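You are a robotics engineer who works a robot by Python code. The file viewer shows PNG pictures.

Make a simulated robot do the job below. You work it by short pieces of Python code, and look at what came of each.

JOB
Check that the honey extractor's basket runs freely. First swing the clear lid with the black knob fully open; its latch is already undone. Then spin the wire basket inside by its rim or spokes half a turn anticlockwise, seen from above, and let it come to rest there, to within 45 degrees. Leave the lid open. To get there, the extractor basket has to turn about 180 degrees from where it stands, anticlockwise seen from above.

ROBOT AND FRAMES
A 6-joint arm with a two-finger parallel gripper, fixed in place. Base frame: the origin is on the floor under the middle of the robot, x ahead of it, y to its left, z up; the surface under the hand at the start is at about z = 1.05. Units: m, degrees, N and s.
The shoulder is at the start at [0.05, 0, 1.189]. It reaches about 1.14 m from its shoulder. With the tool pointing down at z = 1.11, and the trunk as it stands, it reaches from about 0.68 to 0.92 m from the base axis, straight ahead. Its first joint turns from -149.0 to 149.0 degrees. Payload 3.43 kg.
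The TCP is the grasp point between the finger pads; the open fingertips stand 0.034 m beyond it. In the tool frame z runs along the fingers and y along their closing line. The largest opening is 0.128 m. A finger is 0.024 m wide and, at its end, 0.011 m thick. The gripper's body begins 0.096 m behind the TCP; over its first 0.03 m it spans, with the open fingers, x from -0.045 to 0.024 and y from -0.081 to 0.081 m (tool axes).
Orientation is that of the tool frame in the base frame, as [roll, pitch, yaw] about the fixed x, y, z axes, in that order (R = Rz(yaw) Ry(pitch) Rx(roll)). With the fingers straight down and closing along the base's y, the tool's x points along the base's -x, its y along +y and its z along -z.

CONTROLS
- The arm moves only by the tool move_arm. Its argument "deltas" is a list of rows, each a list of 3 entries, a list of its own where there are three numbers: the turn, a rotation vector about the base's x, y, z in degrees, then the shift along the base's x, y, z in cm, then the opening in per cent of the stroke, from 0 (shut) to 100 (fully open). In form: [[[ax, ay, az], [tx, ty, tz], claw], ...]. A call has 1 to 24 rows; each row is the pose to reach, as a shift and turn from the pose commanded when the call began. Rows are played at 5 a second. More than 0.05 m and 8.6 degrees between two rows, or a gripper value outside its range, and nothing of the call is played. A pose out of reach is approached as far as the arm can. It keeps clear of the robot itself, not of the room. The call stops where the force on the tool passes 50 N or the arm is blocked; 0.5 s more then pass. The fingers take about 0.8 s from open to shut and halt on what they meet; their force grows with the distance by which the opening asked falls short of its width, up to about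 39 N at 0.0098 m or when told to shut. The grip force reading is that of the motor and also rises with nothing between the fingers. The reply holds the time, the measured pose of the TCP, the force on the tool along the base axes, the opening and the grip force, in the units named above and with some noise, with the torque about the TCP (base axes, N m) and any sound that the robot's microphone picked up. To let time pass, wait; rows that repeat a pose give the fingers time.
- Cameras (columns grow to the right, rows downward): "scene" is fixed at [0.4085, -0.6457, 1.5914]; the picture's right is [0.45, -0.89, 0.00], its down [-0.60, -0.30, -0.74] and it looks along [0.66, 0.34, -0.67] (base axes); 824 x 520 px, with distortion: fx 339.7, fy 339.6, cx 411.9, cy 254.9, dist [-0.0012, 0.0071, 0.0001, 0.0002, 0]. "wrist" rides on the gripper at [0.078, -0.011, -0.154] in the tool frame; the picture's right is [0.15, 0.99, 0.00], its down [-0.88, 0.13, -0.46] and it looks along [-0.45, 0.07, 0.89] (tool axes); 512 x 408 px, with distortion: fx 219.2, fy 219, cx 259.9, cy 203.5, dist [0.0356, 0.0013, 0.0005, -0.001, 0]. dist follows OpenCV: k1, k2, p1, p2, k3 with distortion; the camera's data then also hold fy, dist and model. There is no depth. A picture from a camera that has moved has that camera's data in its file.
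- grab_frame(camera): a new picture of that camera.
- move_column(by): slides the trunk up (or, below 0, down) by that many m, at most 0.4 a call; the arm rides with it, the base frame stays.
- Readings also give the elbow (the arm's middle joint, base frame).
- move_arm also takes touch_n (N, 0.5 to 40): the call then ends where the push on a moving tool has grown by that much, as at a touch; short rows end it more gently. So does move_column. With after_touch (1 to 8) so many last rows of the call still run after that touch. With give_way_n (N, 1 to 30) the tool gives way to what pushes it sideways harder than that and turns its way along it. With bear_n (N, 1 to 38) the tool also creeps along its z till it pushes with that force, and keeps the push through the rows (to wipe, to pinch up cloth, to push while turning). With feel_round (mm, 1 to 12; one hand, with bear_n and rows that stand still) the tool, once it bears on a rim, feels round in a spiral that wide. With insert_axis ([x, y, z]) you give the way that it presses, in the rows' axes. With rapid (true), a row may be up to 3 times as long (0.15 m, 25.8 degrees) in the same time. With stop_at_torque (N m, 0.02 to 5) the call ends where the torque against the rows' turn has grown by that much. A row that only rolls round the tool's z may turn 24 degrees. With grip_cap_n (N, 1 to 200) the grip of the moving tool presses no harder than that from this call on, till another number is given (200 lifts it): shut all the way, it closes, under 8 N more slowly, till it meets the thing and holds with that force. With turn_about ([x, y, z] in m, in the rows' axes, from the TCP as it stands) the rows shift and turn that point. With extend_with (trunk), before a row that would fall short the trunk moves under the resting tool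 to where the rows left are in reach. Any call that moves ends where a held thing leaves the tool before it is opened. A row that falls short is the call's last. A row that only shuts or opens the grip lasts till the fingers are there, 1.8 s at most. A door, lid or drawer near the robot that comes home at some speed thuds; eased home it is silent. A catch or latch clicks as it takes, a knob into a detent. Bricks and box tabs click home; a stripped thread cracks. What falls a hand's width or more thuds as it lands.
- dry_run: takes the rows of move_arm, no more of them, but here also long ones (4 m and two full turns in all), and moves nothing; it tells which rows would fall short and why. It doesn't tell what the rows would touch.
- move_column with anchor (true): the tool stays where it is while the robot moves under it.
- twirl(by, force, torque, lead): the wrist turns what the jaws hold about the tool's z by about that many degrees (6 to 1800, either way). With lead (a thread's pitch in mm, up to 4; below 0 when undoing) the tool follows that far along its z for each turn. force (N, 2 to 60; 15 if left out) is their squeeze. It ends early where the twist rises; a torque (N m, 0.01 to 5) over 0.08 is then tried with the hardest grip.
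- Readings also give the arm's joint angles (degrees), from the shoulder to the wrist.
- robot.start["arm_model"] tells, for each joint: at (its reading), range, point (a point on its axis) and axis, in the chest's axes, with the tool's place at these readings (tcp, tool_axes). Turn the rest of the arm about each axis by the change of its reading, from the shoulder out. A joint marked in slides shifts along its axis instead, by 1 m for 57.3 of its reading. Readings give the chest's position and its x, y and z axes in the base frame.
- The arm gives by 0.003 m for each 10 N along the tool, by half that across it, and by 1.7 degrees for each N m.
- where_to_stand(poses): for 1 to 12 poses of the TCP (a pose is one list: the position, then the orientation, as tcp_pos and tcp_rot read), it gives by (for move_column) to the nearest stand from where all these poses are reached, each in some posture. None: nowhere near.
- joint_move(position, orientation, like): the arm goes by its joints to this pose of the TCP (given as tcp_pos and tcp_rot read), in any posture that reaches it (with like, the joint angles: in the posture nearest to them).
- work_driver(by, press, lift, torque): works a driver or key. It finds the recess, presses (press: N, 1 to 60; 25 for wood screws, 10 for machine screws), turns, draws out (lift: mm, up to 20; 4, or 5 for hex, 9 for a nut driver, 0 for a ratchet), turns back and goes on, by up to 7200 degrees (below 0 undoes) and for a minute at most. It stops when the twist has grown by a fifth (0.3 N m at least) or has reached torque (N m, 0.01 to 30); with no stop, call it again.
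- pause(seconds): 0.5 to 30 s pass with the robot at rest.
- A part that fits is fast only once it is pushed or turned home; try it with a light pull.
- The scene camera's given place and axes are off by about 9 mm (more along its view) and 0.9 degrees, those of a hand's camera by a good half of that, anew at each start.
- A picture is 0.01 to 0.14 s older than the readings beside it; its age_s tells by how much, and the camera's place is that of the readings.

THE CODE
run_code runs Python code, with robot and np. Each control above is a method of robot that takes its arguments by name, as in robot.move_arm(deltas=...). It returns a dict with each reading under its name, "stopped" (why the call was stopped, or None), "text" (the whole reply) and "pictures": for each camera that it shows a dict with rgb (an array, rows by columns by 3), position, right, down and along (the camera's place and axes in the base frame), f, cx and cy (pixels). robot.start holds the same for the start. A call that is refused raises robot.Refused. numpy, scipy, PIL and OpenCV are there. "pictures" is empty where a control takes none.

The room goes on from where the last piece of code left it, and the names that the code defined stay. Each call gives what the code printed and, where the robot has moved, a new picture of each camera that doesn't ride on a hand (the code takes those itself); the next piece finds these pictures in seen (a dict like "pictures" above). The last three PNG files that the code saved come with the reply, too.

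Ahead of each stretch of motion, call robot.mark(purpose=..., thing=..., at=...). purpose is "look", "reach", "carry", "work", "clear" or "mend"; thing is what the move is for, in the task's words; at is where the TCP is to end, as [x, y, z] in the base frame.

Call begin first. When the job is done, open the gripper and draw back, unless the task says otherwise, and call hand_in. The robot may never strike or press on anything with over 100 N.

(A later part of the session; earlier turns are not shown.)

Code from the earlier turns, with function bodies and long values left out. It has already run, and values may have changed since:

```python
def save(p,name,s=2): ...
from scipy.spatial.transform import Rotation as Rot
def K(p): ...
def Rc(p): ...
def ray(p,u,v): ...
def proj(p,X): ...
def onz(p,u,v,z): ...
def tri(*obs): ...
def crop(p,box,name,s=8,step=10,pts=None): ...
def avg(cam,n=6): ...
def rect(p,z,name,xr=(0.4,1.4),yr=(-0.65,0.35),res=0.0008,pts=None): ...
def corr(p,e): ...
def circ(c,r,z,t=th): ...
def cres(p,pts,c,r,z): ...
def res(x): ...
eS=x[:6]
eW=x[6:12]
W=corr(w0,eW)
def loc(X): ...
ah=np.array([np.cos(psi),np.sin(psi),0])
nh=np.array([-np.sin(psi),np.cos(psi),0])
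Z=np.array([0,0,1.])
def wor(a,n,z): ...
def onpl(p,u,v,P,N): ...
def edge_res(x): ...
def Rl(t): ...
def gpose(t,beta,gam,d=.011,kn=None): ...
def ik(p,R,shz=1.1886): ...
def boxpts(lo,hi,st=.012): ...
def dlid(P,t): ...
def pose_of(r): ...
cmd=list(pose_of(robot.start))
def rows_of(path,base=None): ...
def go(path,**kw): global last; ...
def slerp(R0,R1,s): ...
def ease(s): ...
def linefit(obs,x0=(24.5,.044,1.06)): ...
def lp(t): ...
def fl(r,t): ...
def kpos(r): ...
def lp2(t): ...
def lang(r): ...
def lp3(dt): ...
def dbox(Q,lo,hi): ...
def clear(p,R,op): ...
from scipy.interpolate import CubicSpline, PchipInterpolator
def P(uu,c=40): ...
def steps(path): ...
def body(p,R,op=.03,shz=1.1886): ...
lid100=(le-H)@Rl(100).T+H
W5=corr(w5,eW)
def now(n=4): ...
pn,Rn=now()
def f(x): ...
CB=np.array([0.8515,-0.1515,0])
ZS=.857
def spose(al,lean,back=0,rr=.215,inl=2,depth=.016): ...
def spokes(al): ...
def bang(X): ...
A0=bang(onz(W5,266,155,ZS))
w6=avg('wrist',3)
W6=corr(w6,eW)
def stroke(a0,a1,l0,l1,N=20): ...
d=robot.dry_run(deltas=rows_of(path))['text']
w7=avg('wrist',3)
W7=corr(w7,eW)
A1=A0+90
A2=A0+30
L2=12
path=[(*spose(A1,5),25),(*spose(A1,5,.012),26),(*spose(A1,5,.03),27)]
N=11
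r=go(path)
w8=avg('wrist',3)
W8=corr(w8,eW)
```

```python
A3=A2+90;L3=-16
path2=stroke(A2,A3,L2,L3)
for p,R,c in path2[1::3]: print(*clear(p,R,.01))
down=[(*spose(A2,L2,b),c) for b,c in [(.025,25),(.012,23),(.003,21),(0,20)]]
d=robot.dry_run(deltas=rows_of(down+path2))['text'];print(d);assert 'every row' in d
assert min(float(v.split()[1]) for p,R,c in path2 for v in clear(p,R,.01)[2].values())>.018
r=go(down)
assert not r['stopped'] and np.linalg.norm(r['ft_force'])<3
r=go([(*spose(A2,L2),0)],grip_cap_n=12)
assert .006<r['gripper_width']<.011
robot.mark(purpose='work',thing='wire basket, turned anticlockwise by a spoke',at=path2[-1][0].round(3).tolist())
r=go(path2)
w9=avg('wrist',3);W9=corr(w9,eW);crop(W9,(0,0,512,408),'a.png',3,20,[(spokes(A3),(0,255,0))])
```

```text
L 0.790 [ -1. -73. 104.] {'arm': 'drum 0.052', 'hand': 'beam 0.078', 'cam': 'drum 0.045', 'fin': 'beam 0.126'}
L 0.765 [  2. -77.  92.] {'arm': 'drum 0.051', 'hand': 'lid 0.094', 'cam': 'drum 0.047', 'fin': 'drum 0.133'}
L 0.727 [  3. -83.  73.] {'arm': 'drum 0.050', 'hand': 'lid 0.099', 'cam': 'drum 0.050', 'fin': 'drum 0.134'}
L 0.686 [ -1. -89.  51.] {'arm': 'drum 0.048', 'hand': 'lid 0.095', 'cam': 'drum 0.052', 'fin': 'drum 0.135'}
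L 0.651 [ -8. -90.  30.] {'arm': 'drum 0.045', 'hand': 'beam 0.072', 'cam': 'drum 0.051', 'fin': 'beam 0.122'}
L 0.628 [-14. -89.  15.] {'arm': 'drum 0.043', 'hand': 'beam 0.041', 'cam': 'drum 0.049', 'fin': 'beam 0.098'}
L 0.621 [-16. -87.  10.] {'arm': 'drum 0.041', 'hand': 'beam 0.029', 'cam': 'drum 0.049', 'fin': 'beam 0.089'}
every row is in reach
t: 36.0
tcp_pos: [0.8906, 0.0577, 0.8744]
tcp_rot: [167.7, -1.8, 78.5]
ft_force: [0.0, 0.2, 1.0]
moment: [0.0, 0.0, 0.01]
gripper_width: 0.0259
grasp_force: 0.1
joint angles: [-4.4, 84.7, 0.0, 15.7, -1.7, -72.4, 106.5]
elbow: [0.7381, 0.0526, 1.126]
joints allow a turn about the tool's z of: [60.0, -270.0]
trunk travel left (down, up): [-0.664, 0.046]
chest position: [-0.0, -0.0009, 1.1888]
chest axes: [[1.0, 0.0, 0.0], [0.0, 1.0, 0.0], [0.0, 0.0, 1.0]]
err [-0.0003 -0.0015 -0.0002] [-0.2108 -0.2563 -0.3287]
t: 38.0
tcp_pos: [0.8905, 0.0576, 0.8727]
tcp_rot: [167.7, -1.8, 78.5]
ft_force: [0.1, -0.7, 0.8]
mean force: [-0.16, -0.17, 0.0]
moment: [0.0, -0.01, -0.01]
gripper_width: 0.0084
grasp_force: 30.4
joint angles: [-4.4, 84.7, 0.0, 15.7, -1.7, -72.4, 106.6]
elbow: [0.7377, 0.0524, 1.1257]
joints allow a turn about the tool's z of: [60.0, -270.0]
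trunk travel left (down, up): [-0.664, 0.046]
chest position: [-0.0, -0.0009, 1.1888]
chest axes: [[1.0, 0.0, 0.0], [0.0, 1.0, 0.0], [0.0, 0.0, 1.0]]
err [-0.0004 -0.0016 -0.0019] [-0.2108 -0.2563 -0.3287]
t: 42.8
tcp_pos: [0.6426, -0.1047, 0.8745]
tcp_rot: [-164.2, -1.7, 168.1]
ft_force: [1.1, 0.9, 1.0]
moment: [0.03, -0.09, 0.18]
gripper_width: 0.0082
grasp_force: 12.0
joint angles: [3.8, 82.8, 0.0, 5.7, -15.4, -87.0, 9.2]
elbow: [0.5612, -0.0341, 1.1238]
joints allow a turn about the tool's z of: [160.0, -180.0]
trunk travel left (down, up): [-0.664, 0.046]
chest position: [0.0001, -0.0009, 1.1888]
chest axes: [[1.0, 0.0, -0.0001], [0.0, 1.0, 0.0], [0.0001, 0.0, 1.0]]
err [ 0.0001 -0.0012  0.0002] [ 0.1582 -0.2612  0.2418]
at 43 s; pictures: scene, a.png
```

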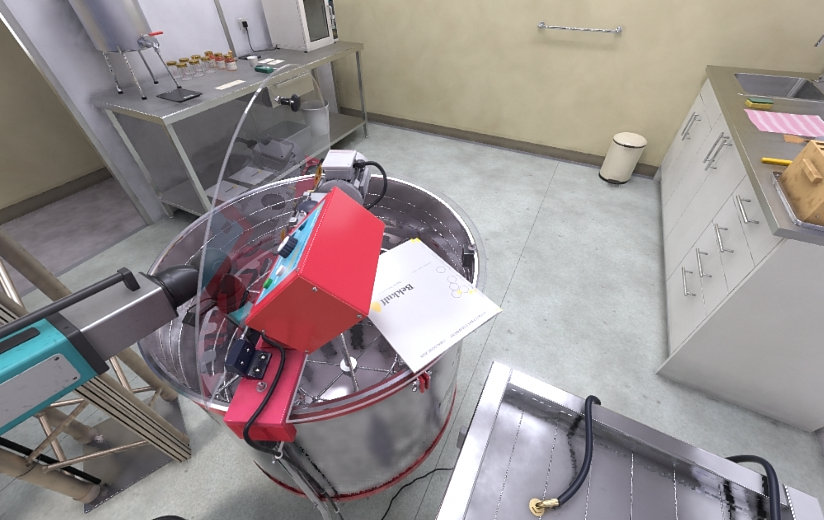

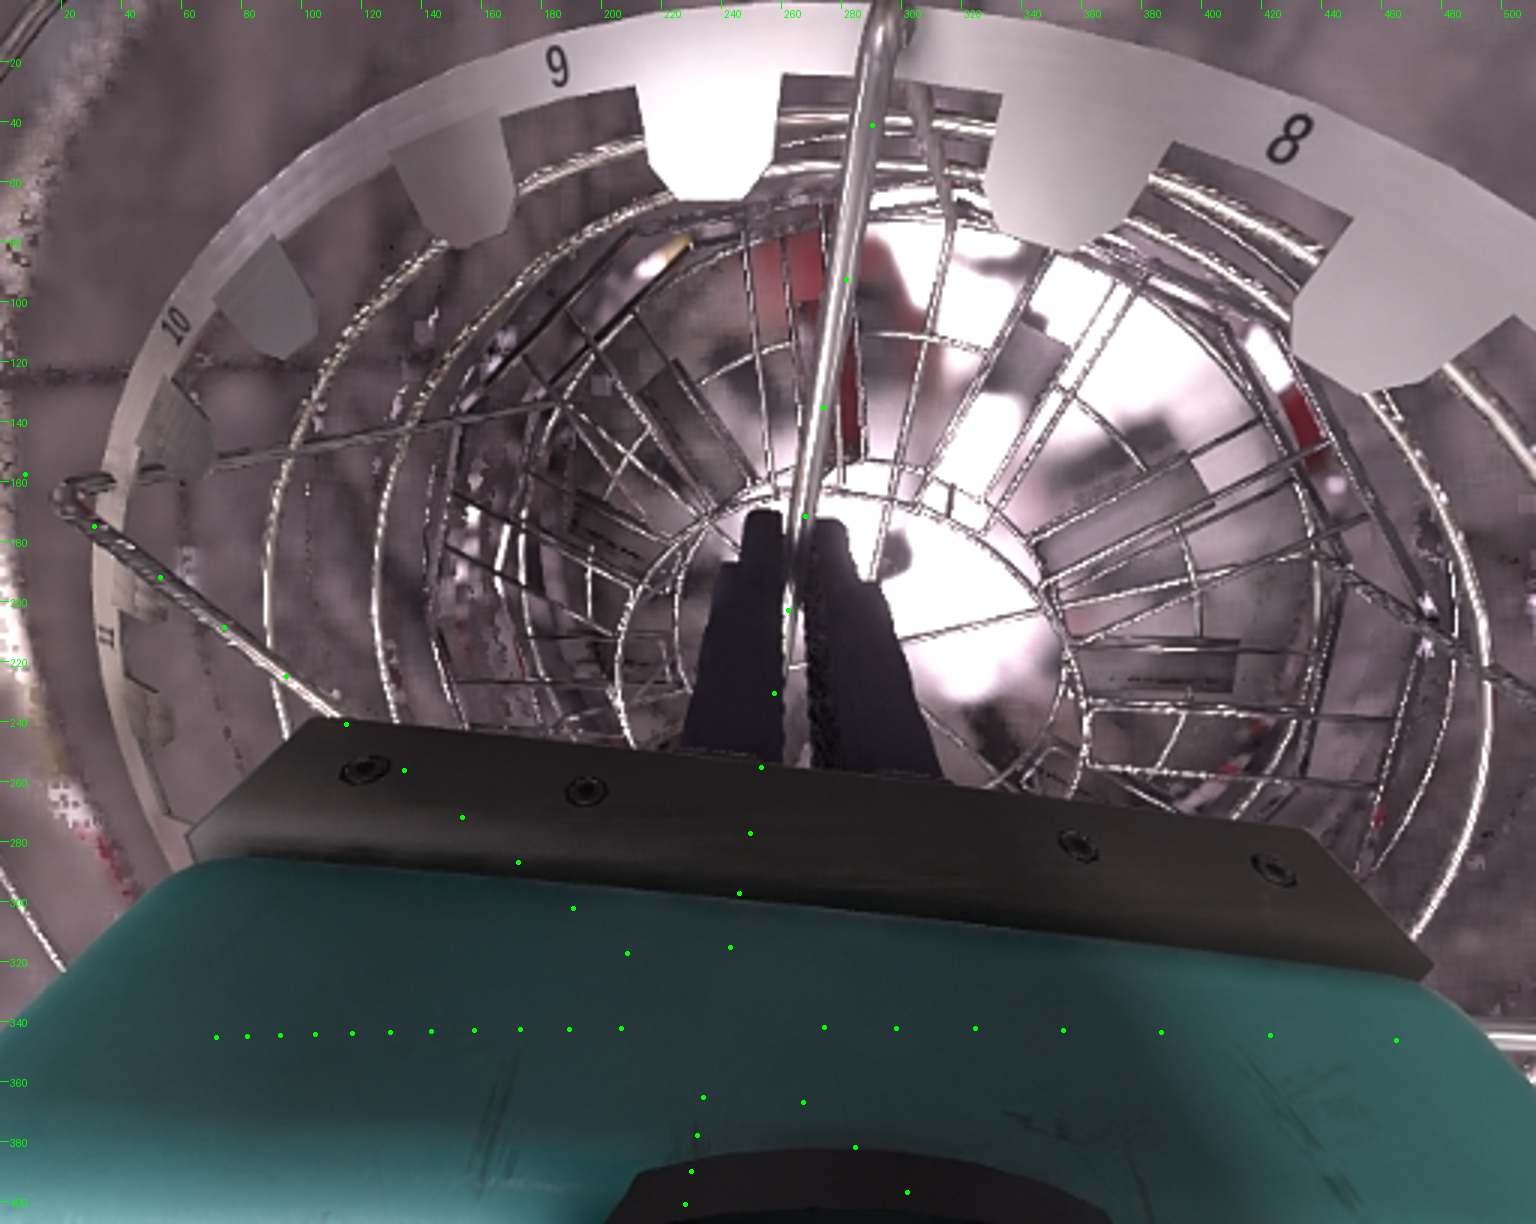

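```python
print('label 10 now',bang(onz(W9,58,108.5,.84))%360,'label 11',bang(onz(W9,35,212,.84))%360)
pa,Ra=spose(A3,L3);Rb=spose(A3,L3,inl=-12)[1]
wp=np.array([pa,spose(A3,L3,.035)[0],wor(-.125,.175,1.0),wor(-.075,.24,1.15)])
u=np.r_[0,np.cumsum(np.linalg.norm(np.diff(wp,axis=0),axis=1))];sp=CubicSpline(u,wp,bc_type='natural');rs=PchipInterpolator(u,[0,0,.15,1]);oc=PchipInterpolator(u,[25,28,50,100])
path=[(pa,Ra,25)]+[(sp(q),slerp(Ra,Rb,float(rs(q))),min(100,float(oc(q)))) for q in np.r_[.012,.032,np.linspace(.06,u[-1]-.03,8),u[-1]-.01,u[-1]]]
for p,R,c in path: print(*clear(p,R,c*.00128))
d=robot.dry_run(deltas=rows_of(path))['text'];print(d);assert 'every row' in d
assert min(float(v.split()[1]) for p,R,c in path for v in clear(p,R,c*.00128)[2].values())>.02
robot.mark(purpose='clear',thing='wire basket',at=path[-1][0].round(3).tolist())
r=go(path)
w10=avg('wrist',3);W10=corr(w10,eW);crop(W10,(0,0,512,408),'a.png',3,20,[(spokes(A3),(0,255,0))])
s10=avg('scene',3);S10=corr(s10,eS);crop(S10,(130,0,530,430),'b.png',3,20,[(lid100,(0,255,0))])
```

```text
label 10 now 188.64975535905702 label 11 218.3543809309661
L 0.621 [-16. -87.  10.] {'arm': 'drum 0.041', 'hand': 'beam 0.029', 'cam': 'drum 0.049', 'fin': 'beam 0.080'}
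L 0.620 [-16. -88.  10.] {'arm': 'drum 0.045', 'hand': 'beam 0.029', 'cam': 'drum 0.049', 'fin': 'beam 0.077'}
L 0.620 [-15. -90.  10.] {'arm': 'drum 0.053', 'hand': 'beam 0.032', 'cam': 'drum 0.049', 'fin': 'beam 0.076'}
L 0.621 [-15. -93.  10.] {'arm': 'drum 0.066', 'hand': 'lid 0.032', 'cam': 'drum 0.055', 'fin': 'beam 0.076'}
L 0.623 [-15. -95.  11.] {'arm': 'drum 0.081', 'hand': 'lid 0.038', 'cam': 'drum 0.070', 'fin': 'beam 0.078'}
L 0.627 [-16. -97.  11.] {'arm': 'drum 0.098', 'hand': 'lid 0.049', 'cam': 'drum 0.089', 'fin': 'beam 0.080'}
L 0.630 [-16. -99.  12.] {'arm': 'drum 0.115', 'hand': 'lid 0.067', 'cam': 'drum 0.110', 'fin': 'beam 0.081'}
L 0.633 [ -16. -100.   13.] {'arm': 'drum 0.132', 'hand': 'lid 0.085', 'cam': 'drum 0.132', 'fin': 'lid 0.086'}
L 0.634 [ -17. -101.   14.] {'arm': 'drum 0.150', 'hand': 'drum 0.103', 'cam': 'drum 0.154', 'fin': 'lid 0.086'}
L 0.635 [ -18. -101.   14.] {'arm': 'drum 0.167', 'hand': 'drum 0.123', 'cam': 'drum 0.177', 'fin': 'lid 0.086'}
L 0.635 [ -18. -102.   15.] {'arm': 'drum 0.185', 'hand': 'lid 0.143', 'cam': 'drum 0.199', 'fin': 'drum 0.081'}
L 0.635 [ -19. -101.   15.] {'arm': 'drum 0.195', 'hand': 'lid 0.156', 'cam': 'drum 0.213', 'fin': 'drum 0.080'}
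L 0.635 [ -20. -101.   15.] {'arm': 'drum 0.200', 'hand': 'lid 0.162', 'cam': 'drum 0.220', 'fin': 'drum 0.081'}
would fall short: row 11 (row 11: the arm would meet the robot's body; short by 0.009 m and 1.0 degrees; another posture of the arm reaches the last pose; with extend_with the robot looks for a place from which the rows are in reach)
Traceback (most recent call last):
  File "code28", line 8, in <module>
    d=robot.dry_run(deltas=rows_of(path))['text'];print(d);assert 'every row' in d
                                                                  ^^^^^^^^^^^^^^^^
AssertionError
at 43 s; pictures: scene
```

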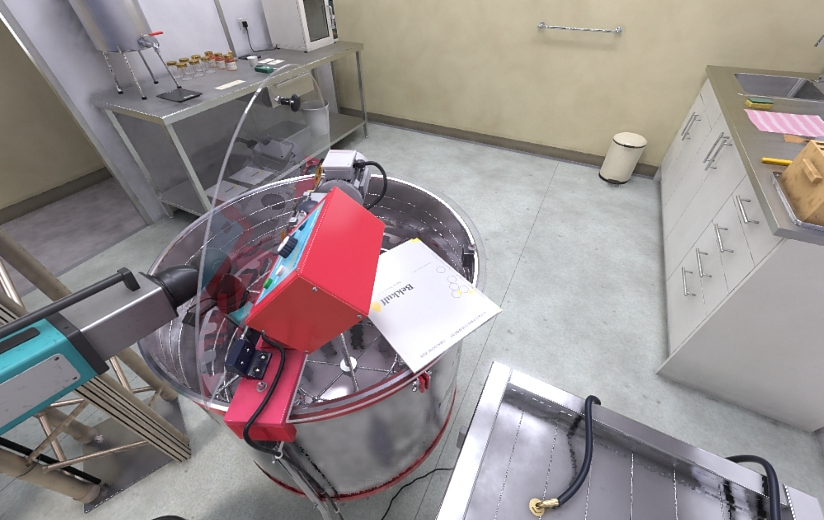

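```python
Rb=spose(A3,L3,inl=-17)[1]
wp=np.array([pa,spose(A3,L3,.035)[0],wor(-.11,.175,1.0),wor(-.025,.235,1.14)])
u=np.r_[0,np.cumsum(np.linalg.norm(np.diff(wp,axis=0),axis=1))];sp=CubicSpline(u,wp,bc_type='natural');rs=PchipInterpolator(u,[0,0,.25,1]);oc=PchipInterpolator(u,[25,28,50,100])
path=[(pa,Ra,25)]+[(sp(q),slerp(Ra,Rb,float(rs(q))),min(100,float(oc(q)))) for q in np.r_[.012,.032,np.linspace(.06,u[-1]-.03,8),u[-1]-.01,u[-1]]]
print(*clear(*path[-1][:2],.128))
d=robot.dry_run(deltas=rows_of(path))['text'];print(d);assert 'every row' in d
assert min(float(v.split()[1]) for p,R,c in path for v in clear(p,R,c*.00128)[2].values())>.02
robot.mark(purpose='clear',thing='wire basket',at=path[-1][0].round(3).tolist())
r=go(path)
w10=avg('wrist',3);W10=corr(w10,eW);crop(W10,(0,0,512,408),'a.png',3,20,[(spokes(A3),(0,255,0))])
s10=avg('scene',3);S10=corr(s10,eS);crop(S10,(130,0,530,430),'b.png',3,20,[(lid100,(0,255,0))])
```

```text
L 0.659 [-21. -95.  17.] {'arm': 'drum 0.188', 'hand': 'drum 0.155', 'cam': 'drum 0.198', 'fin': 'drum 0.084'}
every row is in reach
t: 46.8
tcp_pos: [0.7286, 0.0495, 1.1413]
tcp_rot: [-163.7, 16.4, 173.1]
ft_force: [0.0, 0.5, 0.6]
moment: [-0.01, 0.03, 0.01]
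gripper_width: 0.128
grasp_force: 0.1
joint angles: [-11.5, 105.8, 0.0, 7.9, -20.6, -95.1, 17.0]
elbow: [0.5752, 0.1079, 1.3394]
joints allow a turn about the tool's z of: [150.0, -190.0]
trunk travel left (down, up): [-0.664, 0.046]
chest position: [-0.0001, -0.0008, 1.1888]
chest axes: [[1.0, 0.0, 0.0001], [0.0, 1.0, 0.0], [-0.0001, 0.0, 1.0]]
err [-0.0009 -0.0006  0.0013] [ 0.3635 -0.1215 -0.0098]
at 47 s; pictures: scene, a.png, b.png
```

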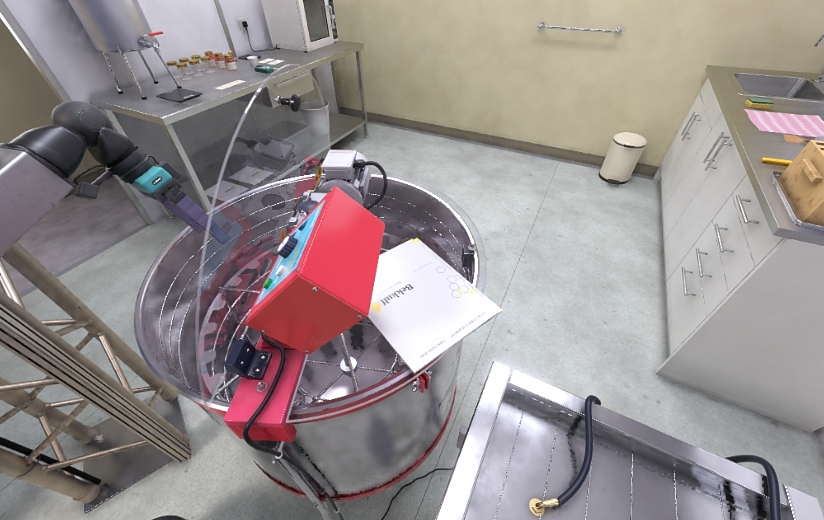

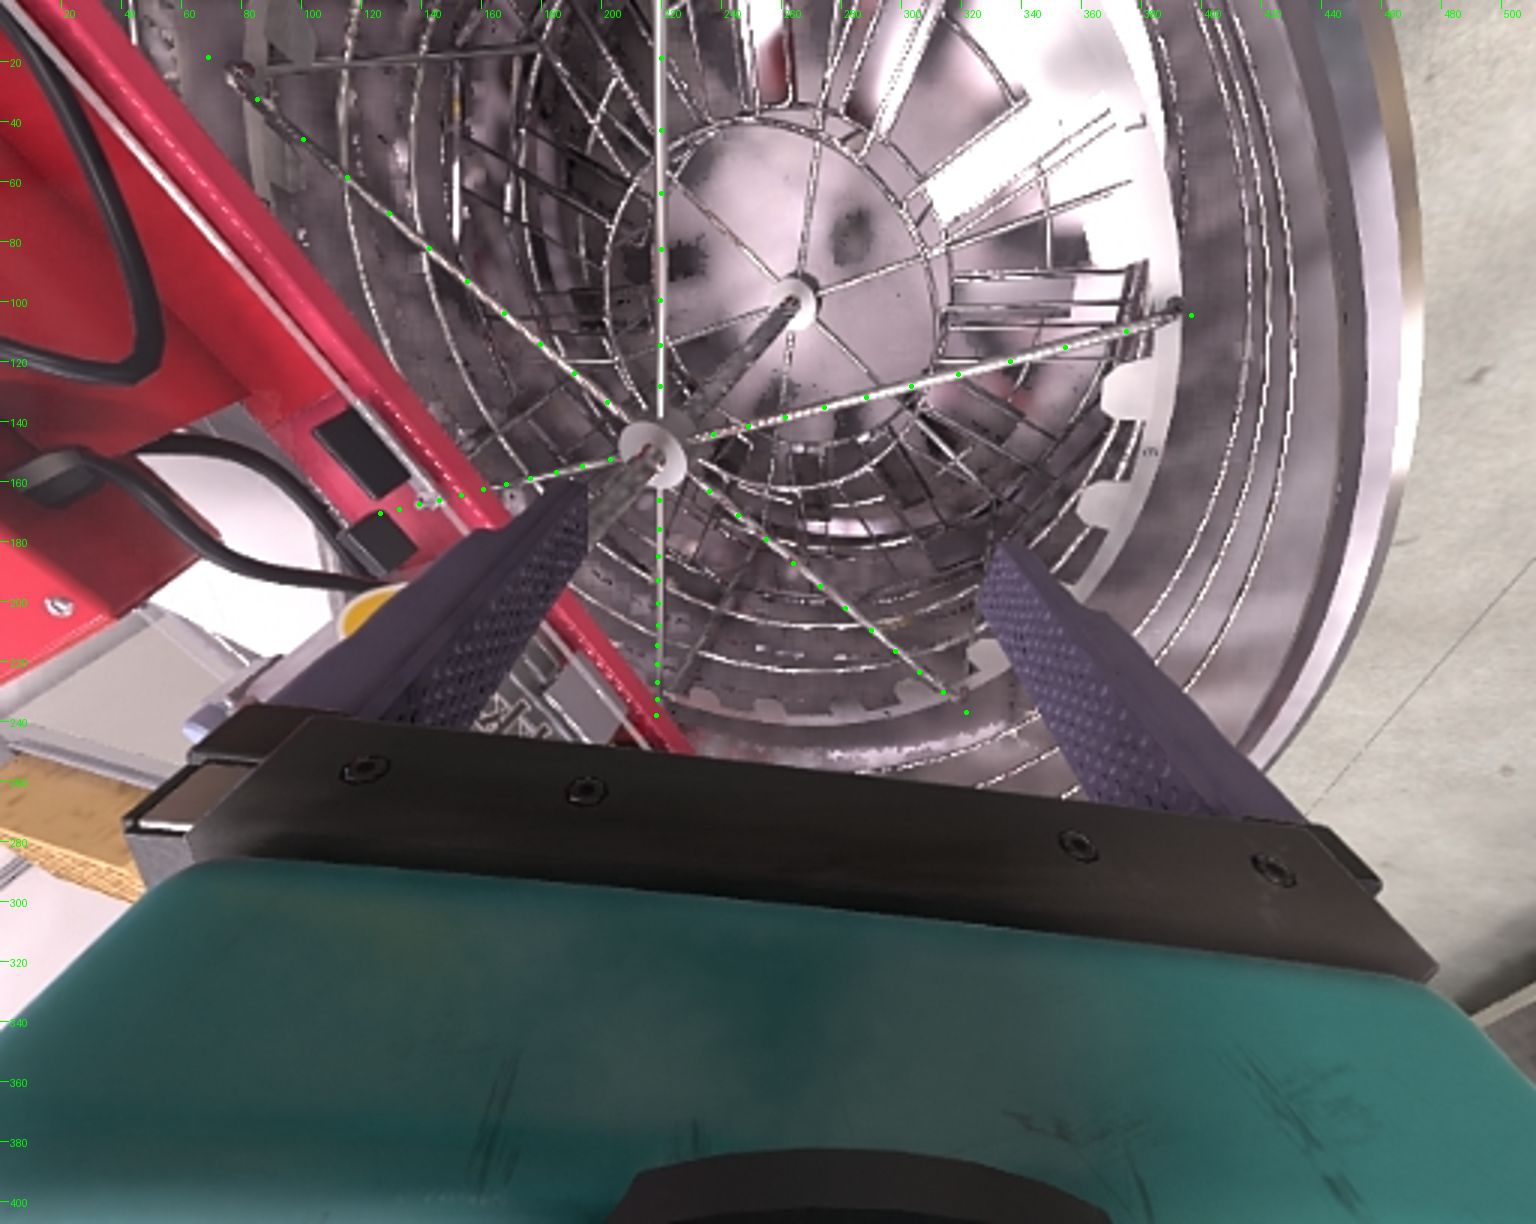

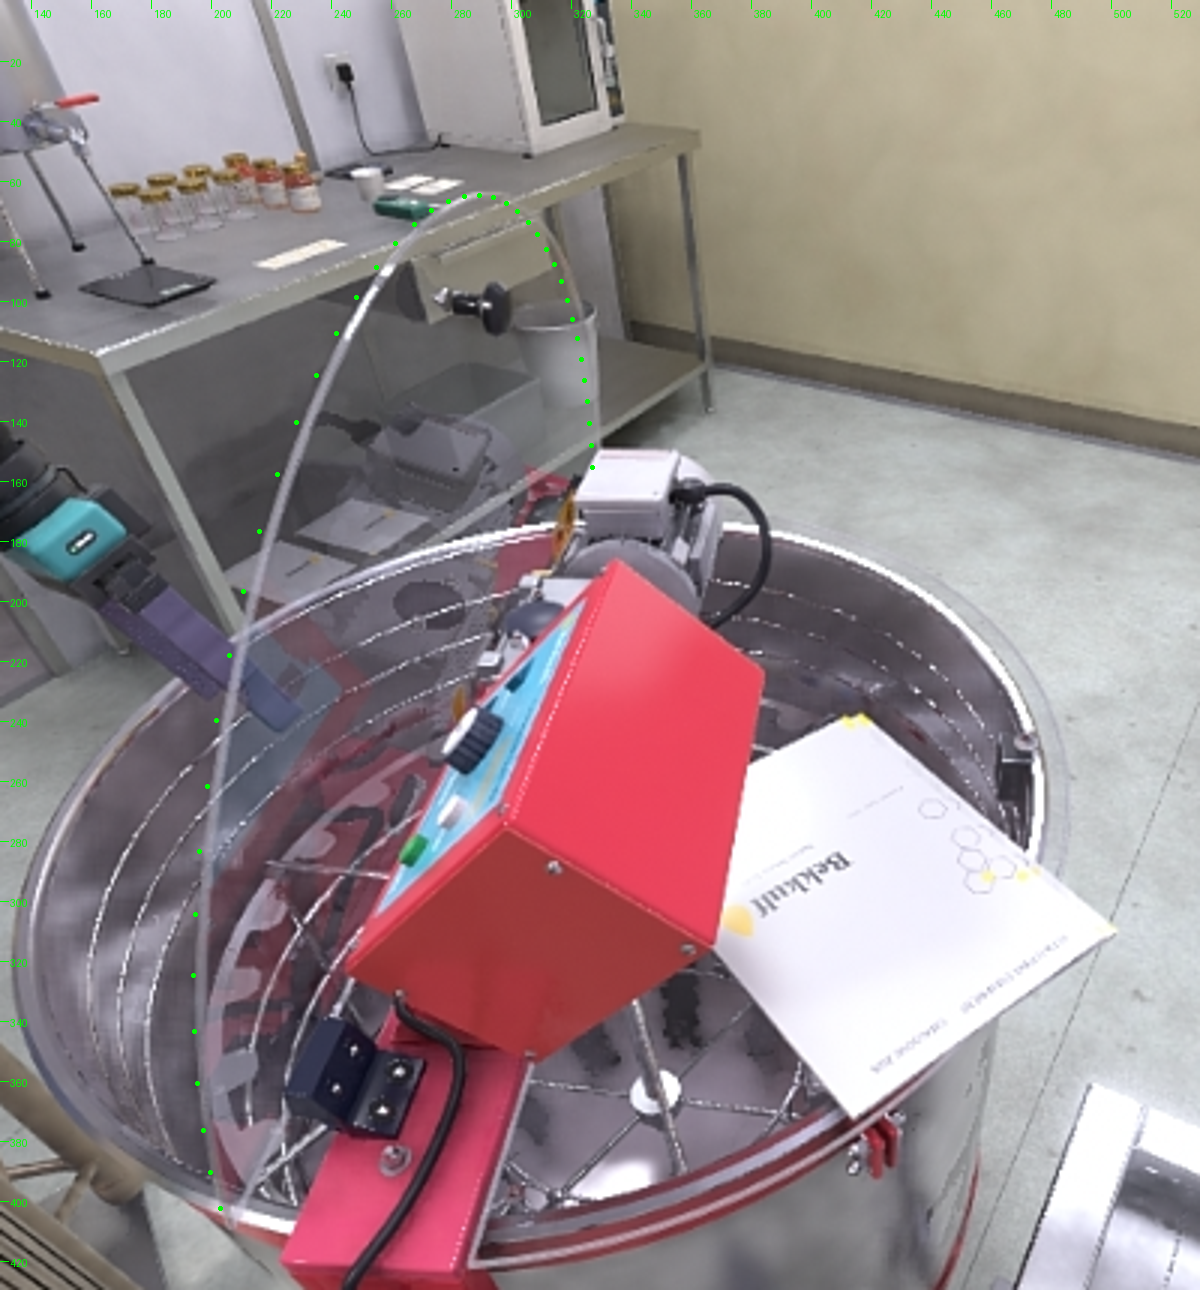

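Request:
hand_in()

```text
Handed in.
```

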